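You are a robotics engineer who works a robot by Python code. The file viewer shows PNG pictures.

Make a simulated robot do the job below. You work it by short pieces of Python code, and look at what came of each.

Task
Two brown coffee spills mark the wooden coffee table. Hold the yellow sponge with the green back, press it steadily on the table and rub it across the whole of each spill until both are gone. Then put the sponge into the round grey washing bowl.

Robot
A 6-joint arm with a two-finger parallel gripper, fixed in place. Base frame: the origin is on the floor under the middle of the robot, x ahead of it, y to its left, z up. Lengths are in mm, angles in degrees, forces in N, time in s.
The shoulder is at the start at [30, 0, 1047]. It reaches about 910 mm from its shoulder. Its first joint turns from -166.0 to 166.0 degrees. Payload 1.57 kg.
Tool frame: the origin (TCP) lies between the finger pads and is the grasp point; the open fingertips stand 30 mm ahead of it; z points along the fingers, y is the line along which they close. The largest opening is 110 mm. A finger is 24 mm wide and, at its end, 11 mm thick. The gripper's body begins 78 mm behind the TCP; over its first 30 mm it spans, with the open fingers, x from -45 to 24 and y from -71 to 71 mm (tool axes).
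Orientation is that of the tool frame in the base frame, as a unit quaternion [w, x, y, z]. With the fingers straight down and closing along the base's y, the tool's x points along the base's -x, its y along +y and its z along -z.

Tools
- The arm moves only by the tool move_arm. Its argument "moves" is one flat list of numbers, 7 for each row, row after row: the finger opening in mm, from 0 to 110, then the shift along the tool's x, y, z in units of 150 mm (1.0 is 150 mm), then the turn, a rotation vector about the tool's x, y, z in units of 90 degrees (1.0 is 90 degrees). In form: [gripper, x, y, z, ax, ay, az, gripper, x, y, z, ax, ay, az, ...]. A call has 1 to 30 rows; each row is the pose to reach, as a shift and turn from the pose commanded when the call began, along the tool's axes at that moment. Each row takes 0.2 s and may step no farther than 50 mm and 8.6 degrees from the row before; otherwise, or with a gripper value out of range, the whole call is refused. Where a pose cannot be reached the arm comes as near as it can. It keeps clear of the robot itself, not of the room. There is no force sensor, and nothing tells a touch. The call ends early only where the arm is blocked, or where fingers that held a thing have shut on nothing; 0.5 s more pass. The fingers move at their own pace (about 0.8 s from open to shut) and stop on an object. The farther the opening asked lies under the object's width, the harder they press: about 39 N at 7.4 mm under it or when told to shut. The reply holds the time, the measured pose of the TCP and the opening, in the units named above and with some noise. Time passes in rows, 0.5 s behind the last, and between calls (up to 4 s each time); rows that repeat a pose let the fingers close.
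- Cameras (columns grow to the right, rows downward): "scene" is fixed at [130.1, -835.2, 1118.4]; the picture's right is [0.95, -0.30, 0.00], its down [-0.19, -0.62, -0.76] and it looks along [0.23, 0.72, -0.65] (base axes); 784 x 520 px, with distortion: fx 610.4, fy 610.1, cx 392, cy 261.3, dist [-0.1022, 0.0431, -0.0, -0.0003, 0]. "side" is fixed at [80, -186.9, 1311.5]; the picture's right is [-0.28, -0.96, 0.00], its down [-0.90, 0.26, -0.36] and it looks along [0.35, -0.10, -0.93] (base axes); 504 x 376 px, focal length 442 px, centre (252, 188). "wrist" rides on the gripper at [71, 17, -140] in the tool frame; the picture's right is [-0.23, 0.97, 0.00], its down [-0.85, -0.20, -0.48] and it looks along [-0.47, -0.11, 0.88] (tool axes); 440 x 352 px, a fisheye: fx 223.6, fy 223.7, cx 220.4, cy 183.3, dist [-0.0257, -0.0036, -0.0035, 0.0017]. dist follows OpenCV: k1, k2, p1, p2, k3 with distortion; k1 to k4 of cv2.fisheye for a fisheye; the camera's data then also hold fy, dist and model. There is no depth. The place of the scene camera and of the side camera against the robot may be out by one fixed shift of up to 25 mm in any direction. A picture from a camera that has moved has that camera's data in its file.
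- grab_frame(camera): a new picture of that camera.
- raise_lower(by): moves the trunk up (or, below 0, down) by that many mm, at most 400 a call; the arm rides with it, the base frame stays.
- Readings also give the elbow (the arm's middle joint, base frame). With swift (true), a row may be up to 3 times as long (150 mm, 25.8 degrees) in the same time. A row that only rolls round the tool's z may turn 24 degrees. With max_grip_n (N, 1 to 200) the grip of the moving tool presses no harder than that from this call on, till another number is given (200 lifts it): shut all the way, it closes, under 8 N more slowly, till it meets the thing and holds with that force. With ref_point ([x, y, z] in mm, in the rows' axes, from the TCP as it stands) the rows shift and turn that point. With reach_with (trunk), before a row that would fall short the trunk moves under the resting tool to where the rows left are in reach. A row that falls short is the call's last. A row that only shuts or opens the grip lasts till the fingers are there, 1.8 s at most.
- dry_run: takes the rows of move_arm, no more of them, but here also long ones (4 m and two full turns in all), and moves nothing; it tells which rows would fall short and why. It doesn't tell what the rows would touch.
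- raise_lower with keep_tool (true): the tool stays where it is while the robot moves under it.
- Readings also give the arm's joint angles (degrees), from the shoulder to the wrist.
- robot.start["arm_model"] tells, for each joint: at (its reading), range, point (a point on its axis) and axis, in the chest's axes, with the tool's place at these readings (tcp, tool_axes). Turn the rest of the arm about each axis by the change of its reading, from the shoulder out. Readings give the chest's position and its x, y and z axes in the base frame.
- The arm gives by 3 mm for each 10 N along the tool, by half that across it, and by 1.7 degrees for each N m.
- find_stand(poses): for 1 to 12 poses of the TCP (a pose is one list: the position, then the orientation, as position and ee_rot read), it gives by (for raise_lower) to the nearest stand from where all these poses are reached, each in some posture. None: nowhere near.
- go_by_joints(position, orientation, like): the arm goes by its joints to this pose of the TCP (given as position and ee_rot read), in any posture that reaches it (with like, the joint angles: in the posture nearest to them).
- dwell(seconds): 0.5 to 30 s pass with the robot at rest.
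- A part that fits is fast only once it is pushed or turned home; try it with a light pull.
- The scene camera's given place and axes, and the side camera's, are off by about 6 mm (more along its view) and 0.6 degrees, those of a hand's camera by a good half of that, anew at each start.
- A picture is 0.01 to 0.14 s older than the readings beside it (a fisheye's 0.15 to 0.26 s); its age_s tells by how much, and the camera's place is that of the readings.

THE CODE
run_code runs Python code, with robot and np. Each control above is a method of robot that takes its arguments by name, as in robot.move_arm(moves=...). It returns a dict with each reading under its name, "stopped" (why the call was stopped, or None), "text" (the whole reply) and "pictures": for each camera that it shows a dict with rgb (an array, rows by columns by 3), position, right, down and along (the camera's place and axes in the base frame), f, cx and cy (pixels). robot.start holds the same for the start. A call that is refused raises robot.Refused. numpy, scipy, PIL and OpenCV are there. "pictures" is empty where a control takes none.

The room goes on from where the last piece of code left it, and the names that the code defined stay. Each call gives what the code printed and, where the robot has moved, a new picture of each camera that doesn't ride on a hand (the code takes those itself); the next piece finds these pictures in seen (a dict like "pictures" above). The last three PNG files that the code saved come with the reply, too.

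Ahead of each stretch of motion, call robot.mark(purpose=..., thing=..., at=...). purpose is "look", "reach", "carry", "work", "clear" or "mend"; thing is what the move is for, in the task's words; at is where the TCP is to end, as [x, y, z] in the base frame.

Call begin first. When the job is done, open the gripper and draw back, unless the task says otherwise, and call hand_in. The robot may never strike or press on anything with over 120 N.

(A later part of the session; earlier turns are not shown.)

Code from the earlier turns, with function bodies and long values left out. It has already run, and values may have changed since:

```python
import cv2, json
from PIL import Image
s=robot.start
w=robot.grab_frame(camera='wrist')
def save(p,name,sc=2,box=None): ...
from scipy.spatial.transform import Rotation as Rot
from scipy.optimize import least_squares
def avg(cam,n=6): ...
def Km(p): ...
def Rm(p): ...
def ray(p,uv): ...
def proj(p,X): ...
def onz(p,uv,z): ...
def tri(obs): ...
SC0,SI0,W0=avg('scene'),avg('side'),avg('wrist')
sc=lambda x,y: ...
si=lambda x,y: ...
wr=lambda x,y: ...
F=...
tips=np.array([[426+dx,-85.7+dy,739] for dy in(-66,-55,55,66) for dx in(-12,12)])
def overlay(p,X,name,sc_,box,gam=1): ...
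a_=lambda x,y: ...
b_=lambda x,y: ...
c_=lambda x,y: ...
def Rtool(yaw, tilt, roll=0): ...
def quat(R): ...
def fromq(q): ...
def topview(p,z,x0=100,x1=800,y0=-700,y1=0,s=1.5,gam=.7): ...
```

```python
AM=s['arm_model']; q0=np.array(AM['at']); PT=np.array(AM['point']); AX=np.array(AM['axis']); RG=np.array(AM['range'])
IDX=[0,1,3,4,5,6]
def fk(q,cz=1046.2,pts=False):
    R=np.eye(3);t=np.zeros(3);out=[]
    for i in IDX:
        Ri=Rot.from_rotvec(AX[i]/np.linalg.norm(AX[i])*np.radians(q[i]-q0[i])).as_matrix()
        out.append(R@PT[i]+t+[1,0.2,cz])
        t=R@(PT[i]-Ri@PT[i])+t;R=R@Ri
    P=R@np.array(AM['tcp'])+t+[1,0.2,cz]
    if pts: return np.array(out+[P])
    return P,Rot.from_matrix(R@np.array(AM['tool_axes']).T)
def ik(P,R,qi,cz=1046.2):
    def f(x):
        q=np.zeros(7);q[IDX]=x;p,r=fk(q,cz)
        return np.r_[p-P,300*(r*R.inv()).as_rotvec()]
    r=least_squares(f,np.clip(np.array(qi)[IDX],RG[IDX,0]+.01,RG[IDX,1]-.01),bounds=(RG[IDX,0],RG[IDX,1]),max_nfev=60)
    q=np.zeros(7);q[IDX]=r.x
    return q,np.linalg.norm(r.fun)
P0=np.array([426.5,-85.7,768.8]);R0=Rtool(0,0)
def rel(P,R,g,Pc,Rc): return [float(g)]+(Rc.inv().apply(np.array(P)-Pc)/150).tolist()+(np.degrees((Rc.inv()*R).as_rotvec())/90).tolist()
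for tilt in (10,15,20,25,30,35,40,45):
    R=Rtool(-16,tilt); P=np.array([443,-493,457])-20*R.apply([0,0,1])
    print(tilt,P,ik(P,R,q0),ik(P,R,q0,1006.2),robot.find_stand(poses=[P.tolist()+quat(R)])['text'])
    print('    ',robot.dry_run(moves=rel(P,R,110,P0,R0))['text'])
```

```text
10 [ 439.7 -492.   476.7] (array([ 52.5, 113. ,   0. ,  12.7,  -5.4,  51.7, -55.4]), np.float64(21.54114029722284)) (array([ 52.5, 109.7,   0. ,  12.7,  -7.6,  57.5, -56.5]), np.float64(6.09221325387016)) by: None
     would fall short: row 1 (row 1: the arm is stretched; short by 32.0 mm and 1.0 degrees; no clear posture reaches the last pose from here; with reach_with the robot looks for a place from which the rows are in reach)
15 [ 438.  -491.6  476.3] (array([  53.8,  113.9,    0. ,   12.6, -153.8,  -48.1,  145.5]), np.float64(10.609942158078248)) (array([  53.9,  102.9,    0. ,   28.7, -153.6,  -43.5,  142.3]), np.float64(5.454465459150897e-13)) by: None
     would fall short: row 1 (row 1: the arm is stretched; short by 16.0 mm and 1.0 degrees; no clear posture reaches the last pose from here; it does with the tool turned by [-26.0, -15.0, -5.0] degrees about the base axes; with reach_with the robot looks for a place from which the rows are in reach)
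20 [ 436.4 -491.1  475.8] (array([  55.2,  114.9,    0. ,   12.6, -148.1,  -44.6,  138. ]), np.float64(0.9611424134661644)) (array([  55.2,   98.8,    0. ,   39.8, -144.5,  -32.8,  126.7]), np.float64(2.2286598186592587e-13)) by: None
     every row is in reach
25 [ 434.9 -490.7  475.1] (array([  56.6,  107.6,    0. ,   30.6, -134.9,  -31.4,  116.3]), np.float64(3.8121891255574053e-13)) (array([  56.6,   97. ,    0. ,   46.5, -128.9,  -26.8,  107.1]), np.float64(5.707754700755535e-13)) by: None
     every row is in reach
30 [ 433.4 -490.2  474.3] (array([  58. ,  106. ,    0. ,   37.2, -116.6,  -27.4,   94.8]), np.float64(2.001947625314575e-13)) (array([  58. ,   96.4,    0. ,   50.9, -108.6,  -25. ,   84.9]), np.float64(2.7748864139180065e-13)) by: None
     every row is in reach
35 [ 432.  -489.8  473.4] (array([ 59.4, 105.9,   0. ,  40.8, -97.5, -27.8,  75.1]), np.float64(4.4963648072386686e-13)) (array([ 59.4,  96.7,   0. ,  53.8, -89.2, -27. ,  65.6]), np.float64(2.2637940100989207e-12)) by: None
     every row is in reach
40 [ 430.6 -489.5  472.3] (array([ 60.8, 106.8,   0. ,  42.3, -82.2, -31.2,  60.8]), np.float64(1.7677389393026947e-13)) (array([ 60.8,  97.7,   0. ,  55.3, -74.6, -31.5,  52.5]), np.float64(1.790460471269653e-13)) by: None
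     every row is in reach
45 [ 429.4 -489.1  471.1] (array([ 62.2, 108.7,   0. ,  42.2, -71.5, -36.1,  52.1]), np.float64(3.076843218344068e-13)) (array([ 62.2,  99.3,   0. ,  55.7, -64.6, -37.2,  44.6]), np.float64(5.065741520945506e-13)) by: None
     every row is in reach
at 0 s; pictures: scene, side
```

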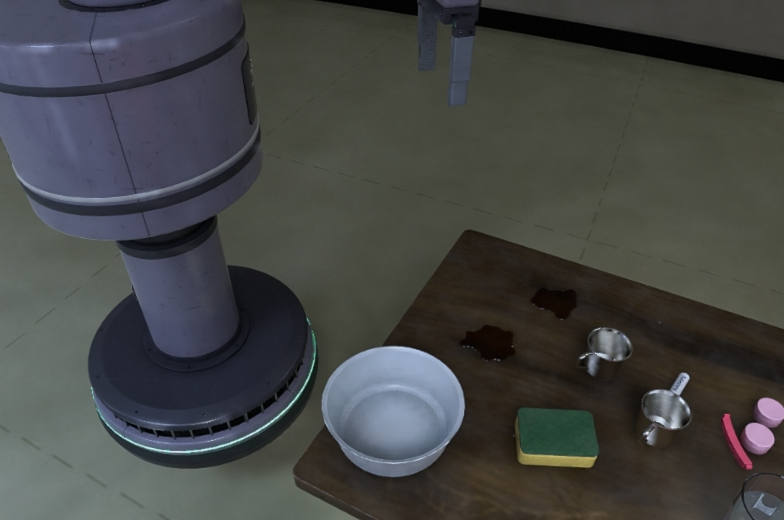

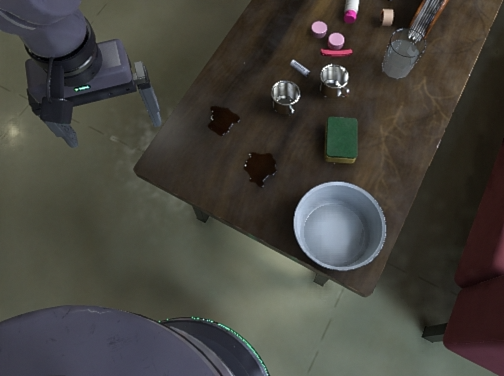

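```python
A=lambda x,y:np.array([440+x/6-.5,270+y/6-.5]); B=lambda x,y:np.array([195+x/7-.5,70+y/7-.5]); C=lambda x,y:np.array([45+x/8-.5,105+y/8-.5])
CAM={'sc':SC0,'si':SI0,'w0':W0}
OBS={ # name:(kind,{cam:uv})
'B1':('t',dict(sc=A(117,440),si=B(468,824),w0=C(650,104))),
'B2':('t',dict(sc=A(163,369),si=B(384,778),w0=C(715,146))),
'B3':('t',dict(sc=A(277,329),si=B(341,685),w0=C(766,250))),
'B4':('t',dict(sc=A(435,371),si=B(388,578),w0=C(724,367))),
'B5':('t',dict(sc=A(453,497),si=B(533,584),w0=C(598,359))),
'B6':('t',dict(sc=A(272,546),si=B(570,710),w0=C(561,232))),
'A1':('t',dict(sc=A(544,184),si=B(184,463),w0=C(950,502))),
'A2':('t',dict(sc=A(612,108),si=B(90,394),w0=C(1043,577))),
'A3':('t',dict(sc=A(805,118),si=B(112,256),w0=C(1032,716))),
'A4':('t',dict(sc=A(738,298),si=B(317,343))),
'k1':('t',dict(sc=sc(1138,367),si=si(497,252))),
'k2':('t',dict(sc=A(441,992),si=B(976,654))),
'c1':('t',dict(sc=sc(562,88),si=si(55,678),w0=c_(894,466))),
'c2':('t',dict(sc=sc(41,812),si=si(998,1178))),
'S1':('s',dict(sc=A(466,823),si=B(919,606),w0=C(247,330))),
'S2':('s',dict(sc=A(910,847),si=B(927,324),w0=C(282,603))),
'S3':('s',dict(sc=A(960,1121),si=B(1140,336),w0=C(135,586))),
'S4':('s',dict(sc=A(487,1101),si=B(1137,620),w0=C(108,324))),
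}
KN=[('sc',a_(231,569),[414.3,-30.7,739]),('sc',a_(357,556),[438.3,-30.7,739]),('sc',a_(482,853),[414.3,-151,739]),('sc',a_(612,836),[438.3,-151,739]),
('si',b_(351,638),[414.3,-30.7,739]),('si',b_(808,524),[414.3,-140.7,739]),
('w0',c_(527,567),[414.3,-140.7,739]),('w0',c_(1047,455),[414.3,-30.7,739])]
def adj(p,d):
    q=dict(p);R=Rm(p);q['position']=p['position']+d[:3]@R
    R2=Rot.from_rotvec(np.radians(d[3:6])).as_matrix()@R
    q['right'],q['down'],q['along']=R2;return q
def fixcam(kind,p,x):
    if kind.startswith('w'): return adj(p,x[12:18])
    q=adj(p,x[0:6] if kind.startswith('sc') else x[6:12]);q['position']=q['position']+x[18:21];return q
def bundle():
    names=list(OBS)
    X0=np.array([tri([(CAM[c],u) for c,u in OBS[n][1].items()])[0] for n in names])
    def f(x):
        cs={k:fixcam(k,p,x) for k,p in CAM.items()};X=x[23:].reshape(-1,3)
        r=[x[:12]/np.tile([4,4,6,.4,.4,.4],2),x[12:18]/[2,2,3,.25,.25,.25],x[18:21]/12]
        for n,P in zip(names,X):
            k,o=OBS[n]
            for c,u in o.items(): r.append((proj(cs[c],P)[0]-u)/.6)
            if k=='t': r.append([(P[2]-x[21])/.5])
            if k=='s': r.append([(P[2]-x[22])/.5])
        for c,u,P in KN: r.append((proj(cs[c],P)[0]-u)/(1.2 if c[0]=='w' else .6))
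        return np.concatenate(r)
    r=least_squares(f,np.r_[np.zeros(21),440,470,X0.ravel()],loss='soft_l1')
    sd=np.sqrt(np.diag(np.linalg.inv(r.jac.T@r.jac)))
    print('cams',r.x[:21],'table,top',r.x[21:23],sd[21:23],'rms',np.sqrt(np.mean(r.fun**2)))
    return r.x,dict(zip(names,r.x[23:].reshape(-1,3)))
XB,PTS=bundle()
for k,v in PTS.items():print(k,v)
def spg():
    S=np.array([PTS['S%d'%i] for i in(1,2,3,4)]);l=(S[1]-S[0]+S[2]-S[3])/2;w=(S[0]-S[3]+S[1]-S[2])/2
    print('sponge',S.mean(0),np.linalg.norm(l),np.linalg.norm(w),np.degrees(np.arctan2(l[1],l[0])),np.degrees(np.arctan2(w[1],w[0]))-90)
    return S.mean(0)
spg()
scf,sif=fixcam('sc',SC0,XB),fixcam('si',SI0,XB)
for k in('cup1','cup2','bowl'):print(k,tri([(scf,F[k][0]),(sif,F[k][1])]))
for tilt in (18,22):
  q=q0.copy();Pa=P0-[0,0,40];R1=Rtool(-18,tilt);Pb=np.array([443,-493,457])-120*R1.apply([0,0,1])
  for t in np.linspace(0,1,6):
    q,e=ik(Pa+(Pb-Pa)*t,Rtool(-18*t,tilt*t),q,1006.2);print(tilt,q,round(e,1))
  for yaw in(-18,0,15,30):
    for P in([436,-311],[400,-280],[572,-264],[610,-290],[255,-412]):
      R=Rtool(yaw,tilt);qq,e=ik(np.r_[P,457]-20*R.apply([0,0,1]),R,q,1006.2);print('  ',yaw,P,qq,round(e,1))
```

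```text
cams [ -1.3   0.2  -0.5  -0.    0.1   0.3  -0.   -0.4   2.8  -0.   -0.1  -0.4
   1.3   2.9   0.3   0.   -0.   -0.   -5.   -0.8 -11.1] table,top [438.5 467.1] [2.7 2.8] rms 0.593706126093801
B1 [ 393.1 -298.8  438.5]
B2 [ 412.8 -280.3  438.5]
B3 [ 445.8 -276.1  438.5]
B4 [ 476.9 -300.9  438.5]
B5 [ 462.7 -341.2  438.7]
B6 [ 417.9 -340.   438.4]
A1 [ 533.7 -249.1  438.5]
A2 [ 564.7 -228.   438.5]
A3 [ 611.9 -247.4  438.5]
A4 [ 562.3 -301.3  438.5]
k1 [ 703.4 -351.2  438.5]
k2 [ 401.4 -464.7  438.5]
c1 [507.2 -51.3 438.6]
c2 [ 124.8 -432.8  438.6]
S1 [ 411.5 -444.5  467.2]
S2 [ 499.6 -479.1  467.2]
S3 [ 475.8 -540.2  467.3]
S4 [ 387.8 -505.7  466.9]
sponge [ 443.7 -492.4  467.1] 94.56665596725209 65.62529365926409 -21.41160916943061 -21.189491301683503
cup1 (array([ 566. , -404.7,  492.2]), [array([-0., -0.]), array([0., 0.])])
cup2 (array([ 576.4, -519.3,  491.8]), [array([ 0.3, -0.1]), array([0. , 0.2])])
bowl (array([ 257.2, -410.6,  496.6]), [array([-0.7,  0.3]), array([-0.2, -0.5])])
18 [ 12.3  39.4   0.  117.3  -6.8  27.  -19.1] 0.0
18 [ 23.5  44.7   0.  115.2  -0.7  19.5 -28.9] 0.0
18 [ 33.9  51.2   0.  109.2   9.9  15.7 -44. ] 0.0
18 [ 42.8  58.6   0.   99.7  20.8  15.9 -59.7] 0.0
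18 [ 50.3  67.2   0.   86.5  25.4  19.4 -69.1] 0.0
18 [ 56.3  77.6   0.   68.3  23.3  26.1 -71.6] 0.0
   -18 [436, -311] [  41.1   82.8    0.    87.4  131.4   11.2 -159.5] 0.0
   -18 [400, -280] [  41.9   81.2    0.    95.6  140.1   16.6 -172. ] 11.4
   -18 [572, -264] [ 27.3  89.7   0.   62.9  13.6  11.6 -28.1] 0.0
   -18 [610, -290] [ 27.9  97.3   0.   42.6   1.4  26.  -23.3] 0.0
   -18 [255, -412] [  69.2   81.9    0.    92.2  107.    17.3 -166.2] 0.0
   0 [436, -311] [  43.9   83.5    0.    84.    89.7   14.3 -139.4] 0.0
   0 [400, -280] [  44.3   81.5    0.    94.3  119.3   17.6 -172. ] 2.2
   0 [572, -264] [ 29.9  90.8   0.   59.8  28.5  18.8 -65.6] 0.0
   0 [610, -290] [ 30.2  99.7   0.   37.   10.2  33.6 -54.1] 0.0
   0 [255, -412] [  70.9   82.8    0.    87.1   72.2   20.1 -151.7] 0.0
   15 [436, -311] [  45.5   84.6    0.    79.8   62.8   19.5 -131. ] 0.0
   15 [400, -280] [  46.    82.1    0.    91.2   93.1   18.3 -162.4] 0.0
   15 [572, -264] [ 31.7  92.7   0.   54.5  26.7  27.7 -83.6] 0.0
   15 [610, -290] [ 31.9 105.5   0.   23.7   8.3  46.6 -73.6] 0.0
   15 [255, -412] [  71.4   84.     0.    82.    49.2   25.4 -146.3] 0.0
   30 [436, -311] [  46.4   86.1    0.    74.3   43.4   26.7 -130.3] 0.0
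   30 [400, -280] [  47.1   83.     0.    86.6   65.5   21.5 -151.8] 0.0
   30 [572, -264] [ 32.9  95.8   0.   46.4  20.4  38.4 -97.7] 0.0
   30 [610, -290] [ 33.  110.4   0.   12.7   5.6  57.7 -90.9] 10.3
   30 [255, -412] [  71.3   85.5    0.    76.4   32.5   32.1 -147.3] 0.0
22 [ 12.3  39.4   0.  117.3  -6.8  27.  -19.1] 0.0
22 [ 23.7  44.4   0.  116.2   1.3  17.7 -30.1] 0.0
22 [ 34.4  50.8   0.  111.1  18.4  12.7 -51.4] 0.0
22 [ 43.8  58.2   0.  102.4  38.1  12.6 -76.1] 0.0
22 [ 51.6  66.7   0.   90.1  45.7  16.  -88.8] 0.0
22 [ 57.9  76.7   0.   73.3  42.7  21.8 -89.9] 0.0
   -18 [436, -311] [  42.2   83.2    0.    89.6  139.4   17.9 -172. ] 2.3
   -18 [400, -280] [  43.5   81.8    0.    95.9  136.2   21.2 -172. ] 22.0
   -18 [572, -264] [ 27.6  88.9   0.   67.4  59.5   4.7 -70.7] 0.0
   -18 [610, -290] [ 28.2  95.1   0.   49.8  11.9  16.1 -29. ] 0.0
   -18 [255, -412] [  71.2   82.6    0.    92.5  108.2   22.3 -172. ] 4.1
   0 [436, -311] [  45.4   83.9    0.    86.   104.9   19.  -158.6] 0.0
   0 [400, -280] [  46.4   82.3    0.    93.9  115.1   22.  -172. ] 11.2
   0 [572, -264] [ 30.8  90.1   0.   63.8  54.3  15.1 -90.2] 0.0
   0 [610, -290] [ 31.1  97.3   0.   44.2  24.2  25.8 -64.6] 0.0
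   0 [255, -412] [  73.1   83.6    0.    87.3   77.8   24.4 -161.6] 0.0
   15 [436, -311] [  47.4   85.1    0.    80.8   74.5   22.8 -145.9] 0.0
   15 [400, -280] [  48.1   82.8    0.    91.9   98.    23.3 -172. ] 0.2
   15 [572, -264] [ 33.   92.1   0.   57.8  42.   25.3 -98.6] 0.0
   15 [610, -290] [ 33.1 102.    0.   33.1  20.2  39.  -81.9] 0.0
   15 [255, -412] [  73.6   85.     0.    81.2   52.9   29.5 -153.8] 0.0
   30 [436, -311] [  48.4   86.8    0.    74.3   50.5   29.7 -140.4] 0.0
   30 [400, -280] [  49.3   83.8    0.    86.4   70.    25.7 -160.4] 0.0
   30 [572, -264] [  34.5   95.6    0.    48.5   29.8   37.4 -107.2] 0.0
   30 [610, -290] [ 34.4 111.1   0.   12.7  11.3  57.  -95.8] 7.0
   30 [255, -412] [  73.3   86.8    0.    74.3   34.2   37.  -152.8] 0.0
at 0 s; pictures: none, as the robot has not moved
```

```python
from scipy.spatial.transform import Slerp
from scipy.interpolate import CubicSpline, PchipInterpolator
TILT=18.
Pc=np.array([426.4,-85.6,768.8]);Rc=Rot.from_matrix(np.array(AM['tool_axes']).T);Gc=110.
def send(poses,dry=False,**kw):
    global Pc,Rc,Gc,last
    m=[]
    for P,R,g in poses: m+=rel(P,R,g,Pc,Rc)
    if dry: return robot.dry_run(moves=m)['text']
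    last=robot.move_arm(moves=m,**kw)
    Pc,Rc,Gc=np.array(poses[-1][0],float),poses[-1][1],poses[-1][2]
    print(last['text']);print('stopped',last['stopped'],'cmd',Pc,'err',np.array(last['position'])-Pc,np.degrees((fromq(last['ee_rot'])*Rc.inv()).as_rotvec()))
    return last
def ease(n,a=.25):
    t=np.linspace(0,1,1001);v=np.minimum(1,np.minimum(t,1-t)/a);c=np.cumsum(v);c/=c[-1]
    return np.interp(np.arange(1,n+1)/n,t,c)
def bez(ctrl,R,g,n,Ps=None,Rs=None,gs=None):
    from math import comb
    Ps=Pc if Ps is None else Ps;Rs=Rc if Rs is None else Rs;gs=Gc if gs is None else gs
    c=np.array([Ps]+list(ctrl),float);k=len(c)-1;t=np.linspace(0,1,400)[:,None]
    X=sum(comb(k,i)*t**i*(1-t)**(k-i)*c[i] for i in range(k+1))
    L=np.r_[0,np.cumsum(np.linalg.norm(np.diff(X,axis=0),axis=1))];L/=L[-1]
    sl=Slerp([0,1],Rot.concatenate([Rs,R]))
    return [(np.array([np.interp(u,L,X[:,j]) for j in range(3)]),sl(min(u,1)),gs+(g-gs)*u) for u in ease(n)]
RG_=Rtool(-21.3,TILT);zt=RG_.apply([0,0,1])
PG=np.array([443.7,-492.4,458])-20*zt
Ppre=PG-70*zt
robot.mark(purpose='reach',thing='yellow sponge with the green back',at=PG.tolist())
r=robot.raise_lower(by=-40);print(r['text'])
Pc=Pc+[0,0,r['chest position'][2]-1046.2]
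path=bez([Ppre-130*zt,Ppre],RG_,92,16)
d=send(path,dry=True);print(d)
if 'every row' in d:
    send(path)
    W1,SC1,SI1=avg('wrist'),avg('scene'),avg('side');r1=last
    def tipsat(r):
        g=r['finger_gap']/2
        return np.array(r['position'])+fromq(r['ee_rot']).apply([[x,y,30] for y in(-g-11,-g,g,g+11) for x in(12,-12)])
    allp=np.r_[np.array(list(PTS.values())),tipsat(r1)]
    overlay(fixcam('w',W1,XB),allp,'c.png',4,(60,20,440,300),.7)
    overlay(fixcam('sc',SC1,XB),allp,'a.png',6,(440,270,650,480),.6);overlay(fixcam('si',SI1,XB),allp,'b.png',7,(260,80,440,210),.6)
```

```text
time_s: 1.1
position: [426.0, -86.1, 730.3]
ee_rot: [-0.001, 0.0, 1.0, -0.001]
finger_gap: 110.4
joint angles: [12.2, 39.3, 0.0, 117.4, -7.1, 27.0, -18.8]
elbow: [269.2, -50.6, 1250.3]
trunk travel left (down, up): [0.0, 590.0]
chest position: [0.2, -0.9, 1006.6]
chest axes: [[1.0, 0.0, -0.0001], [0.0, 1.0, 0.0], [0.0001, 0.0, 1.0]]
every row is in reach
time_s: 4.7
position: [417.4, -483.0, 543.3]
ee_rot: [0.152, 0.18, 0.971, -0.026]
finger_gap: 90.9
joint angles: [55.2, 82.7, 0.0, 62.5, 20.7, 25.9, -64.9]
elbow: [228.2, -282.6, 1012.7]
joints allow a turn about the tool's z of: [240.0, -110.0]
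trunk travel left (down, up): [0.0, 590.0]
chest position: [0.2, -1.0, 1006.5]
chest axes: [[1.0, 0.0, -0.0001], [0.0, 1.0, 0.0001], [0.0001, -0.0001, 1.0]]
stopped None cmd [ 417.8 -482.3  543.6] err [-0.4 -0.7 -0.3] [0.3 0.1 0.3]
at 5 s; pictures: scene, side, c.png, a.png, b.png
```

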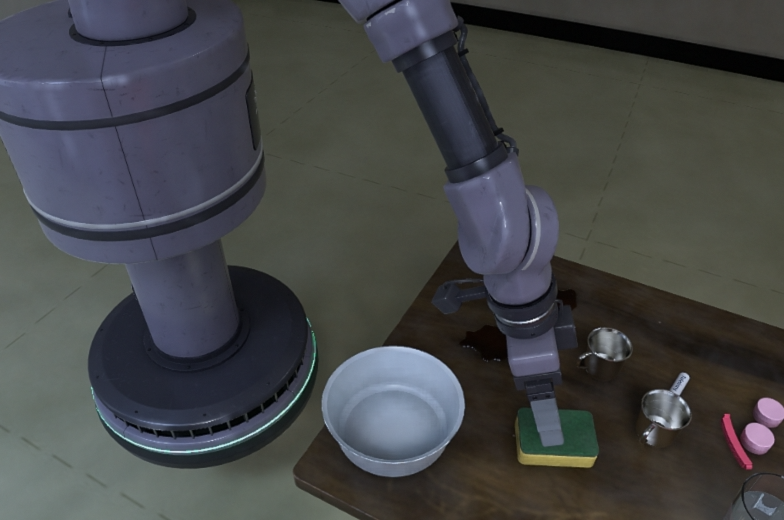

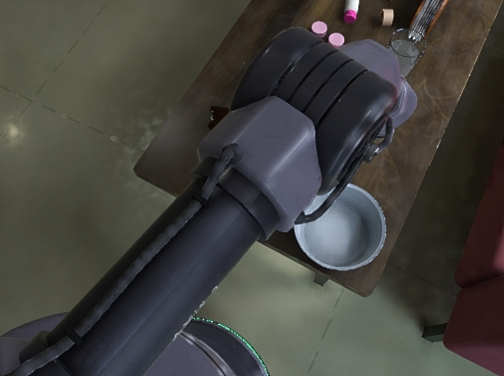

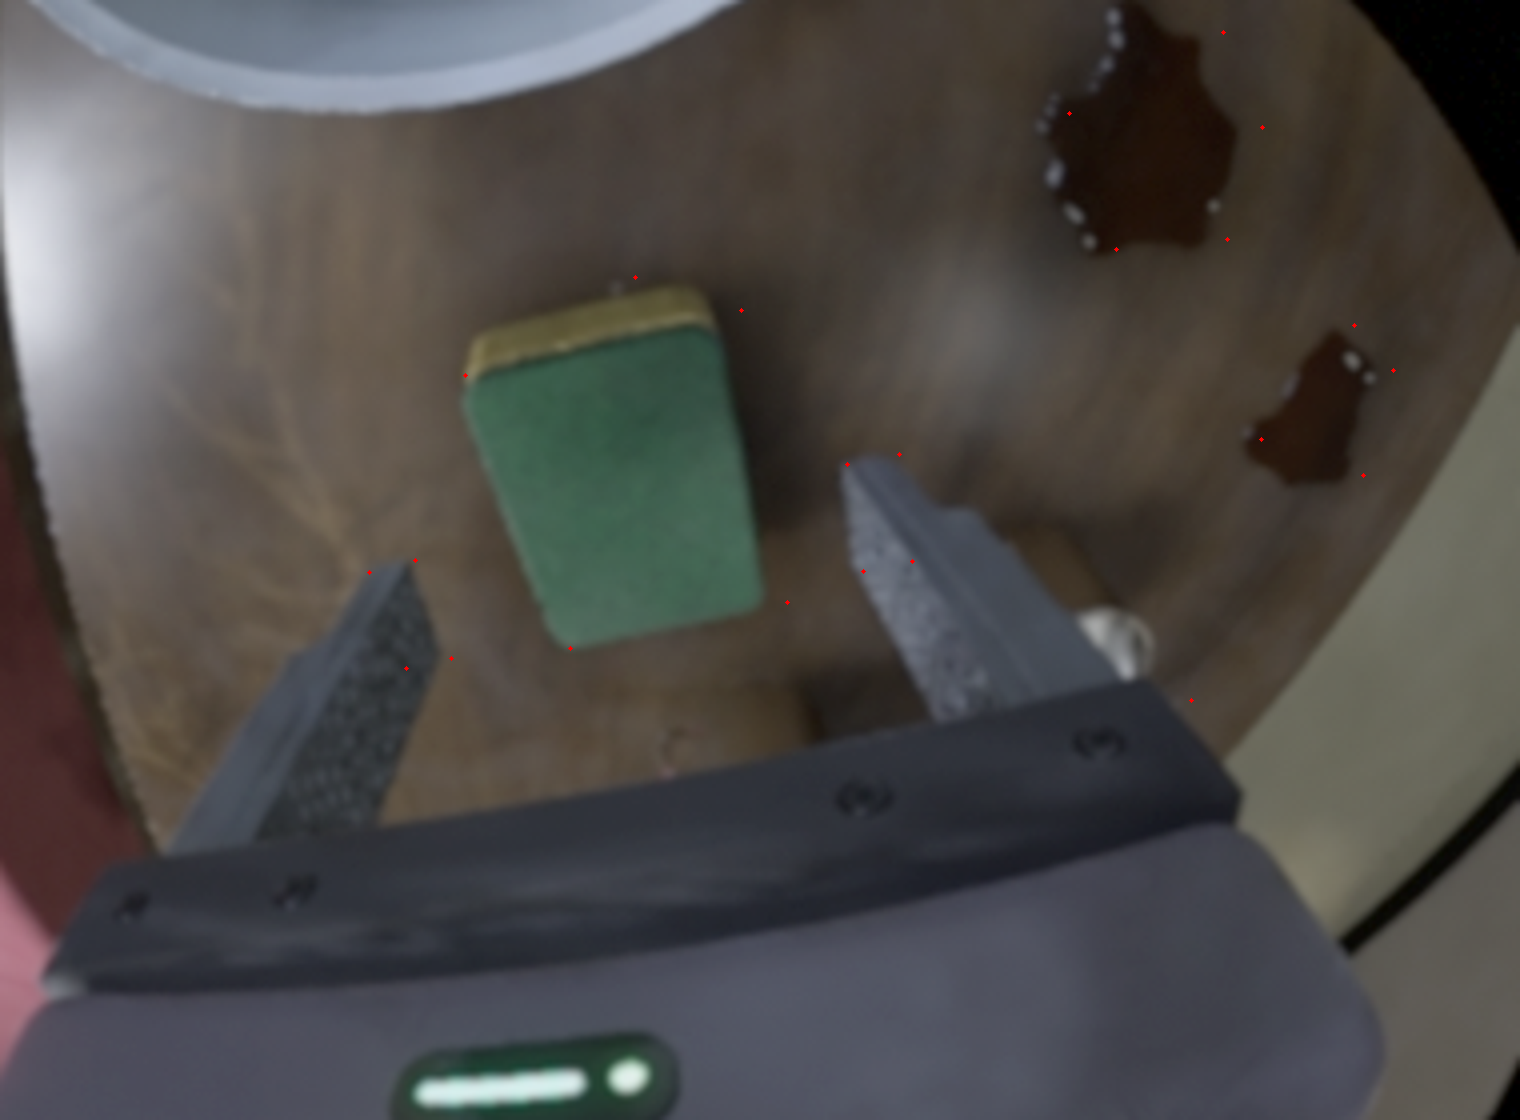

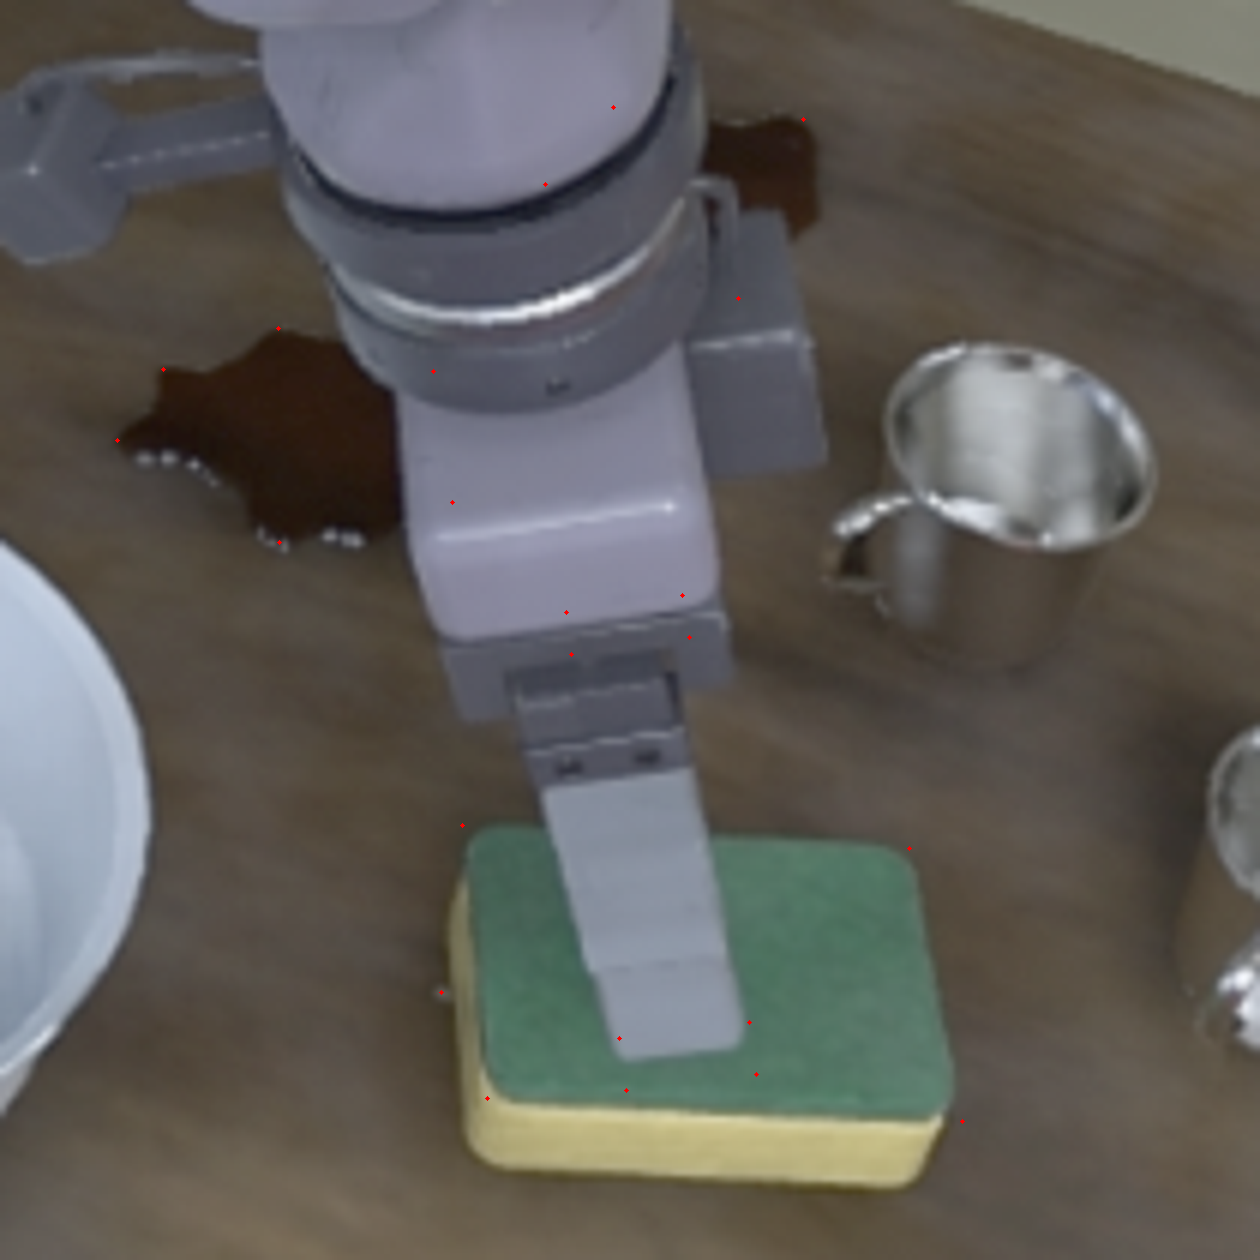

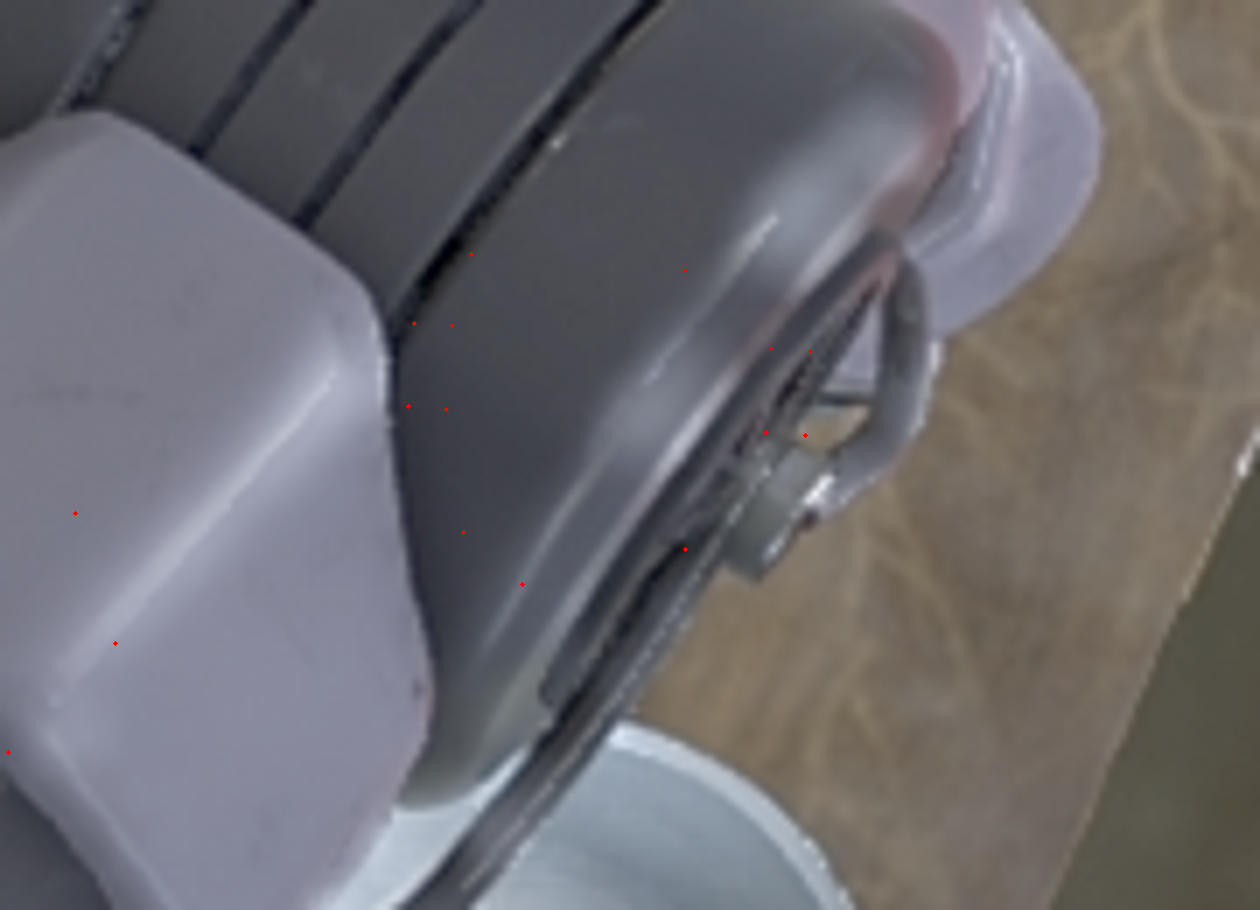

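```python
D=lambda x,y:np.array([60+x/4-.5,20+y/4-.5])
CAM['w1']=W1
for n,u in dict(B2=(1198,38),B3=(1238,133),B4=(1203,247),B5=(1092,255),B6=(1043,118),A1=(1335,329),A2=(1376,375),A3=(1347,481),A4=(1243,443),k2=(617,288),S1=(717,318),S2=(767,608),S3=(556,652),S4=(457,384)).items(): OBS[n][1]['w1']=D(*u)
T=lambda r,v:np.array(r['position'])+fromq(r['ee_rot']).apply(v)
KN=[k for k in KN if k[2][1]!=-151]+[('sc',a_(482,853),[414.8,-149,739]),('sc',a_(612,836),[437.8,-149,739])]
KN+=[('sc',A(621,1064),T(r1,[11.5,-53.7,30])),('sc',A(749,1048),T(r1,[-11.5,-53.7,30])),('w1',D(410,559),T(r1,[12,-45.4,30])),('w1',D(840,462),T(r1,[12,45.4,30]))]
XB,PTS=bundle()
for k,v in PTS.items():print(k,v)
SPC=spg()
scf,sif=fixcam('sc',SC0,XB),fixcam('si',SI0,XB)
for k in('cup1','cup2','bowl'):print(k,tri([(scf,F[k][0]),(sif,F[k][1])]))
allp=np.r_[np.array(list(PTS.values())),tipsat(r1)]
overlay(fixcam('w',W1,XB),allp,'c.png',4,(60,20,440,300),.7)
```

```text
cams [-1.5 -0.  -1.9  0.3 -0.2  0.4 -0.2 -0.2  3.2 -0.1 -0.1 -0.4  3.2  4.
 -6.2  0.   0.   0.  -9.6 -1.6 -5.4] table,top [437.1 467.7] [1.1 1.2] rms 0.7345310379107531
B1 [ 392.6 -300.7  437. ]
B2 [ 412.2 -282.5  437.1]
B3 [ 445.7 -278.3  437. ]
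B4 [ 477.3 -303.5  437.1]
B5 [ 462.7 -343.8  437.3]
B6 [ 416.7 -342.4  436.9]
A1 [ 534.6 -251.   437. ]
A2 [ 566.3 -229.6  437. ]
A3 [ 614.2 -249.2  437.1]
A4 [ 563.7 -303.4  437.1]
k1 [ 706.2 -353.8  437.1]
k2 [ 401.1 -468.   437.2]
c1 [508.3 -51.  437. ]
c2 [ 122.  -435.2  437.2]
S1 [ 410.  -447.7  467.7]
S2 [ 499.5 -482.9  467.8]
S3 [ 475.6 -544.2  467.9]
S4 [ 387.4 -508.3  467.3]
sponge [ 443.1 -495.7  467.7] 95.7290422068002 65.24721212413831 -21.814892276742103 -20.873601739606045
cup1 (array([ 566.6, -407.7,  492.3]), [array([-0.1,  0. ]), array([-0., -0.])])
cup2 (array([ 577. , -523. ,  492.3]), [array([ 0.1, -0.1]), array([0. , 0.1])])
bowl (array([ 255.2, -413.2,  496.8]), [array([-0.7,  0.3]), array([-0.2, -0.5])])
at 5 s; pictures: c.png
```

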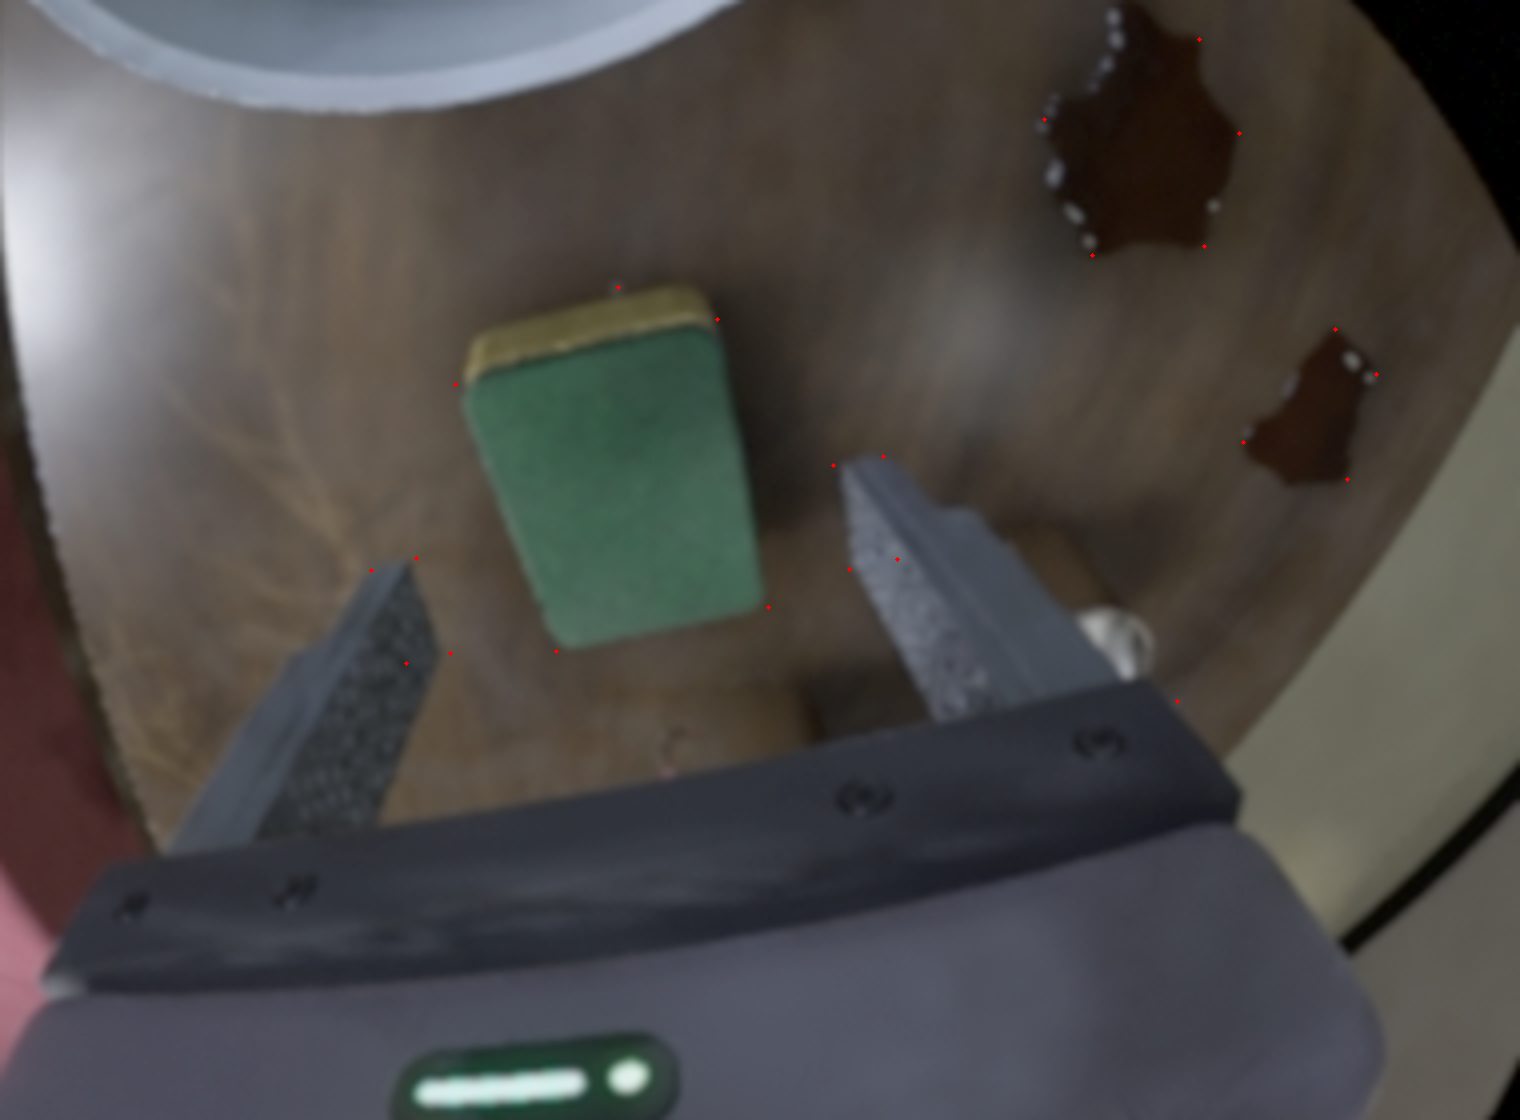

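```python
PG=np.array([443.2,-495.4,458.8])-20*zt
robot.mark(purpose='reach',thing='yellow sponge with the green back',at=PG.tolist())
path=bez([PG],RG_,88,6)+[(PG,RG_,88),(PG,RG_,0)]
d=send(path,dry=True);print(d)
if 'every row' in d:
    send(path)
    W2,SC2=avg('wrist'),avg('scene');r2=last
    allp=np.r_[np.array(list(PTS.values())),tipsat(r2)]
    overlay(fixcam('w',W2,XB),allp,'c.png',4,(60,20,440,300),.7)
    overlay(fixcam('sc',SC2,XB),allp,'a.png',6,(440,290,650,500),.6)
```

```text
every row is in reach
time_s: 8.9
position: [437.4, -493.9, 481.2]
ee_rot: [0.155, 0.182, 0.971, -0.03]
finger_gap: 17.6
joint angles: [54.2, 98.2, 0.0, 39.5, 12.3, 32.9, -58.4]
elbow: [224.0, -271.6, 922.4]
joints allow a turn about the tool's z of: [230.0, -110.0]
trunk travel left (down, up): [0.0, 590.0]
chest position: [-0.3, -0.5, 1006.6]
chest axes: [[1.0, 0.0, 0.0004], [0.0, 1.0, -0.0004], [-0.0004, 0.0004, 1.0]]
stopped None cmd [ 437.4 -493.2  477.8] err [-0.  -0.7  3.4] [-0.2 -0.1  0.1]
at 9 s; pictures: scene, side, c.png, a.png
```

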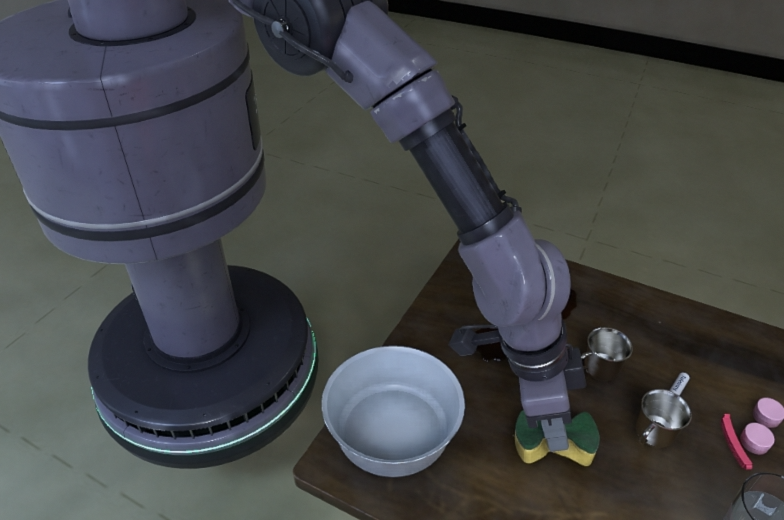

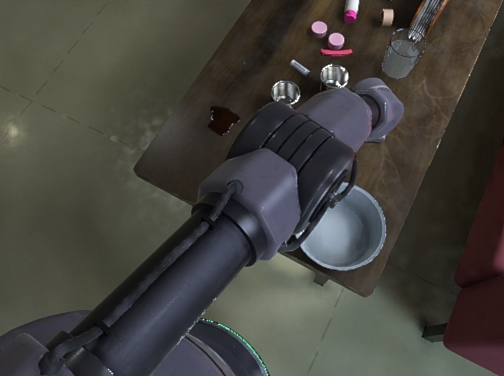

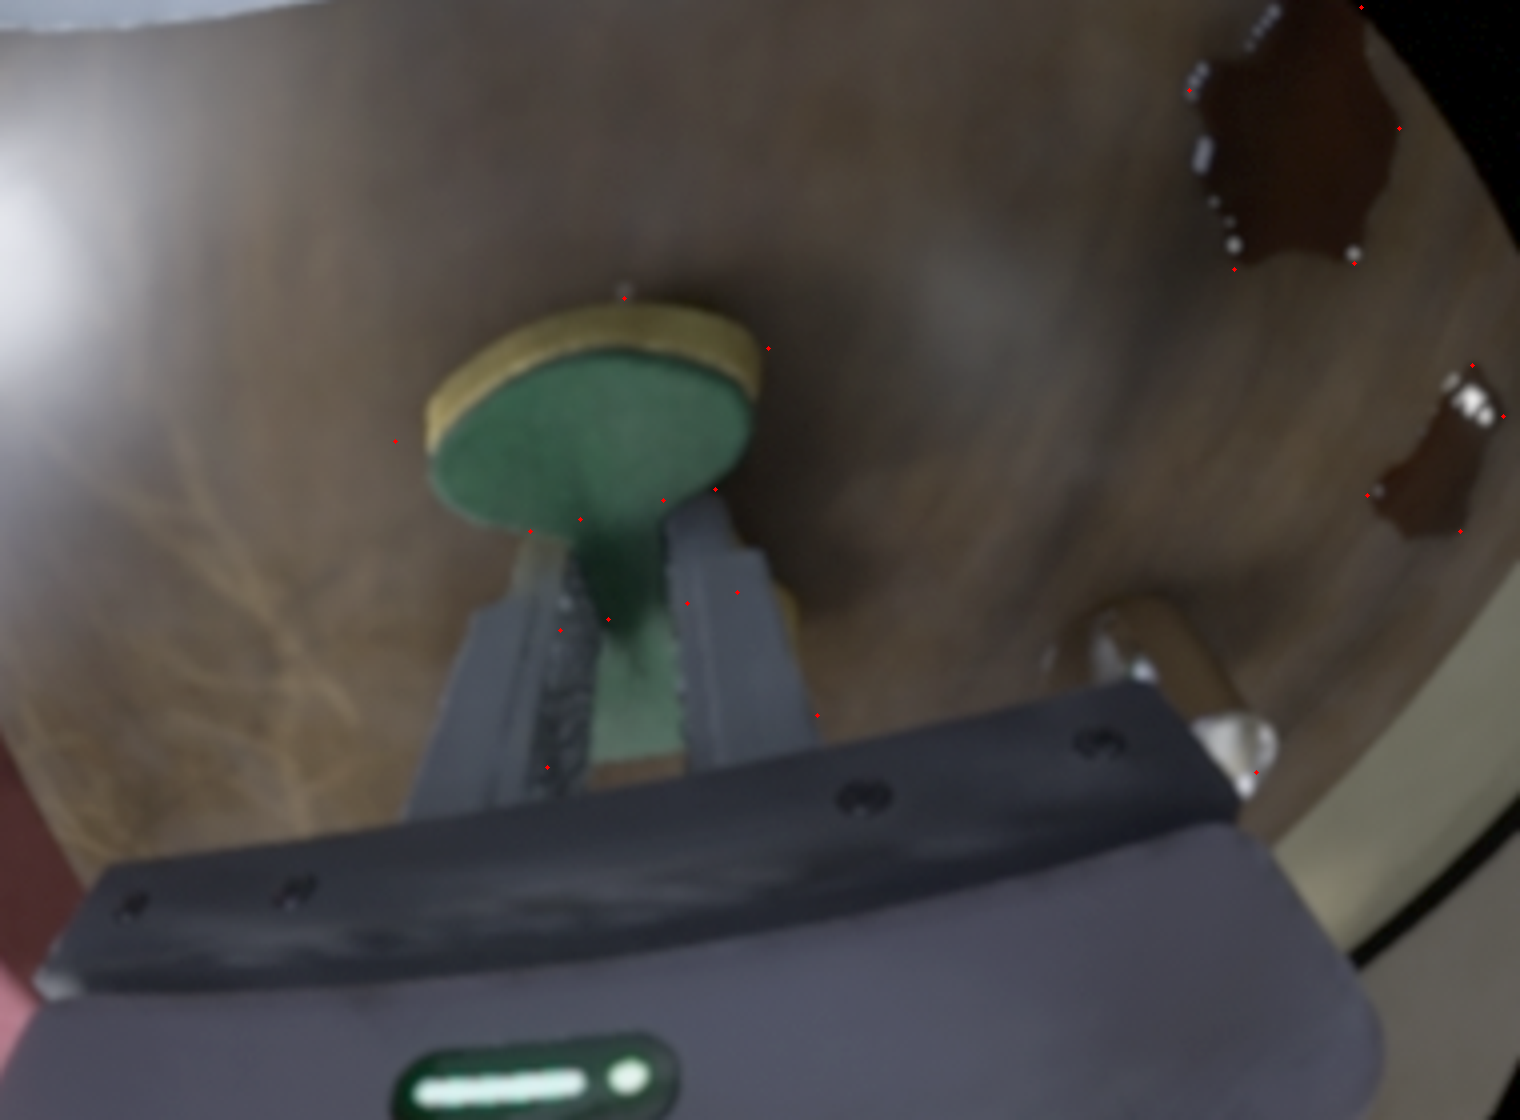

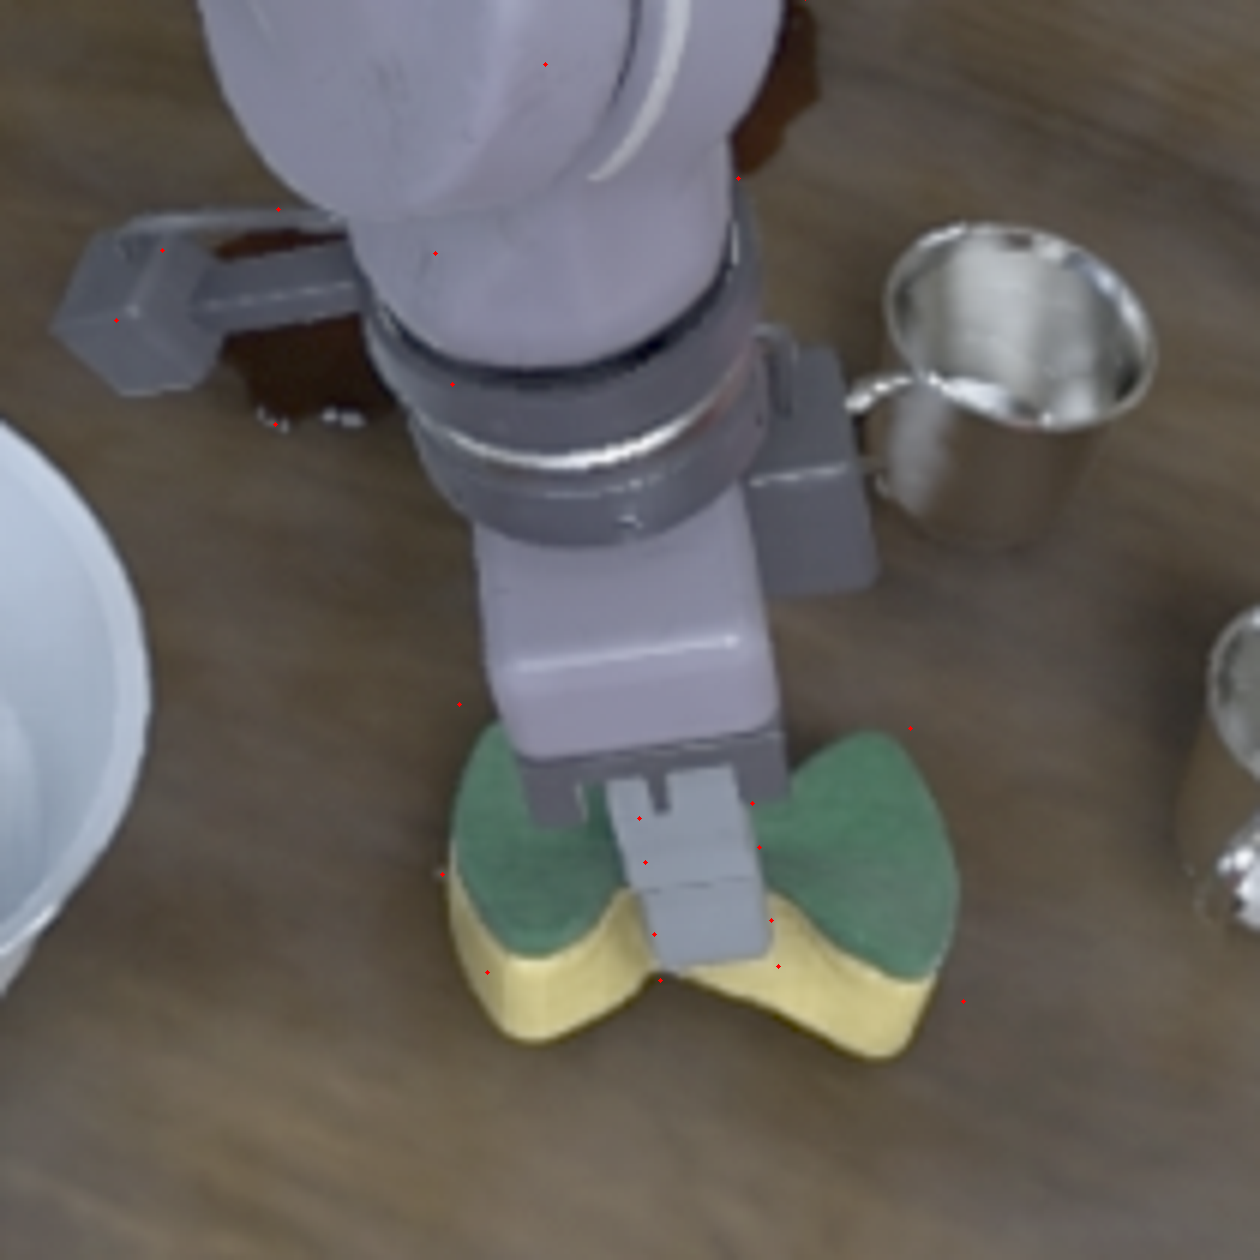

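```python
def tcp_for(xy,yaw,z):
    return np.r_[np.array(xy)-6.2*np.array([np.cos(np.radians(yaw)),np.sin(np.radians(yaw))]),z]
def axes(yaw):
    a=np.radians(yaw);return np.array([np.cos(a),np.sin(a)]),np.array([-np.sin(a),np.cos(a)])
# spill outlines from the scene picture
def spillmask(p):
    a=cv2.GaussianBlur(p['rgb'].astype(np.float32),(0,0),.7);return (a[...,1]<24)&(a[...,2]<16)
m=spillmask(SC0);vv,uu=np.nonzero(m);X=onz(scf,np.c_[uu,vv],437)[:,:2]
SPA=X[np.linalg.norm(X-[572,-264],axis=1)<55];SPB=X[np.linalg.norm(X-[438,-312],axis=1)<55]
YB,YA=25.,0.
def ext(S,yaw):
    u,v=axes(yaw);a,b=S@u,S@v;c=u*(a.min()+a.max())/2+v*(b.min()+b.max())/2;print(c,np.ptp(a),np.ptp(b),len(S));return c
CB,CA=ext(SPB,YB),ext(SPA,YA)
for c,yaw in((CB,YB),(CA,YA)):
    u,v=axes(yaw)
    for a in(-45,45):
        for b in(-22,22):print(yaw,a,b,*ik(tcp_for(c+a*u+b*v,yaw,475),Rtool(yaw,TILT),r2['joint angles'],1006.5))
u,v=axes(YB);RB=Rtool(YB,TILT)
Ps=tcp_for(CB-42*u-22*v,YB,497)
robot.mark(purpose='carry',thing='yellow sponge to the nearer coffee spill',at=Ps.tolist())
path=bez([Pc+[0,0,55],Ps+[0,-10,40],Ps],RB,0,11)
d=send(path,dry=True);print(d)
if 'every row' in d:
    send(path)
    W3,SC3=avg('wrist'),avg('scene');r3=last
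    overlay(fixcam('w',W3,XB),tipsat(r3),'c.png',4,(60,20,440,300),.7)
    overlay(fixcam('sc',SC3,XB),tipsat(r3),'a.png',6,(400,230,610,420),.6)
```

```text
[ 440.1 -316.6] 76.13798172276034 84.77663195734237 1342
[ 573.8 -256.5] 80.08203573911567 92.43337231533155 1059
25.0 -45 -22 [  52.1   87.1    0.    71.5   39.5   28.3 -127.7] 1.9797144661725323e-13
25.0 -45 22 [  50.8   83.9    0.    83.1   59.4   22.3 -144.5] 2.4498688340425096e-13
25.0 45 -22 [  42.4   90.     0.    62.5   32.8   30.2 -111.5] 2.594796269144595e-13
25.0 45 22 [  40.4   86.     0.    75.2   50.9   22.7 -125. ] 2.5225058288340816e-13
0.0 -45 -22 [ 33.8  87.7   0.   69.4  48.6  14.5 -87.7] 4.892815460812479e-13
0.0 -45 22 [  29.4   85.7    0.    76.2   72.7   10.4 -105.9] 1.5663502695695048e-12
0.0 45 -22 [ 28.8 100.7   0.   34.9   8.7  34.4 -51.8] 5.8771409306008786e-12
0.0 45 22 [ 24.9  95.6   0.   47.3  13.9  25.4 -49.2] 9.005653029411892e-13
every row is in reach
time_s: 11.5
position: [404.8, -357.6, 501.9]
ee_rot: [0.153, -0.216, 0.964, 0.031]
finger_gap: 2.5
joint angles: [51.7, 82.9, 0.0, 75.5, 39.5, 28.0, -127.2]
elbow: [245.1, -270.1, 1014.6]
joints allow a turn about the tool's z of: [300.0, -40.0]
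trunk travel left (down, up): [0.0, 590.0]
chest position: [-0.3, -0.6, 1006.6]
chest axes: [[1.0, 0.0, 0.0004], [0.0, 1.0, -0.0004], [-0.0004, 0.0004, 1.0]]
stopped None cmd [ 405.7 -356.9  497. ] err [-0.9 -0.7  4.9] [-0.3 -0.1  0.2]
at 11 s; pictures: scene, side, c.png, a.png
```

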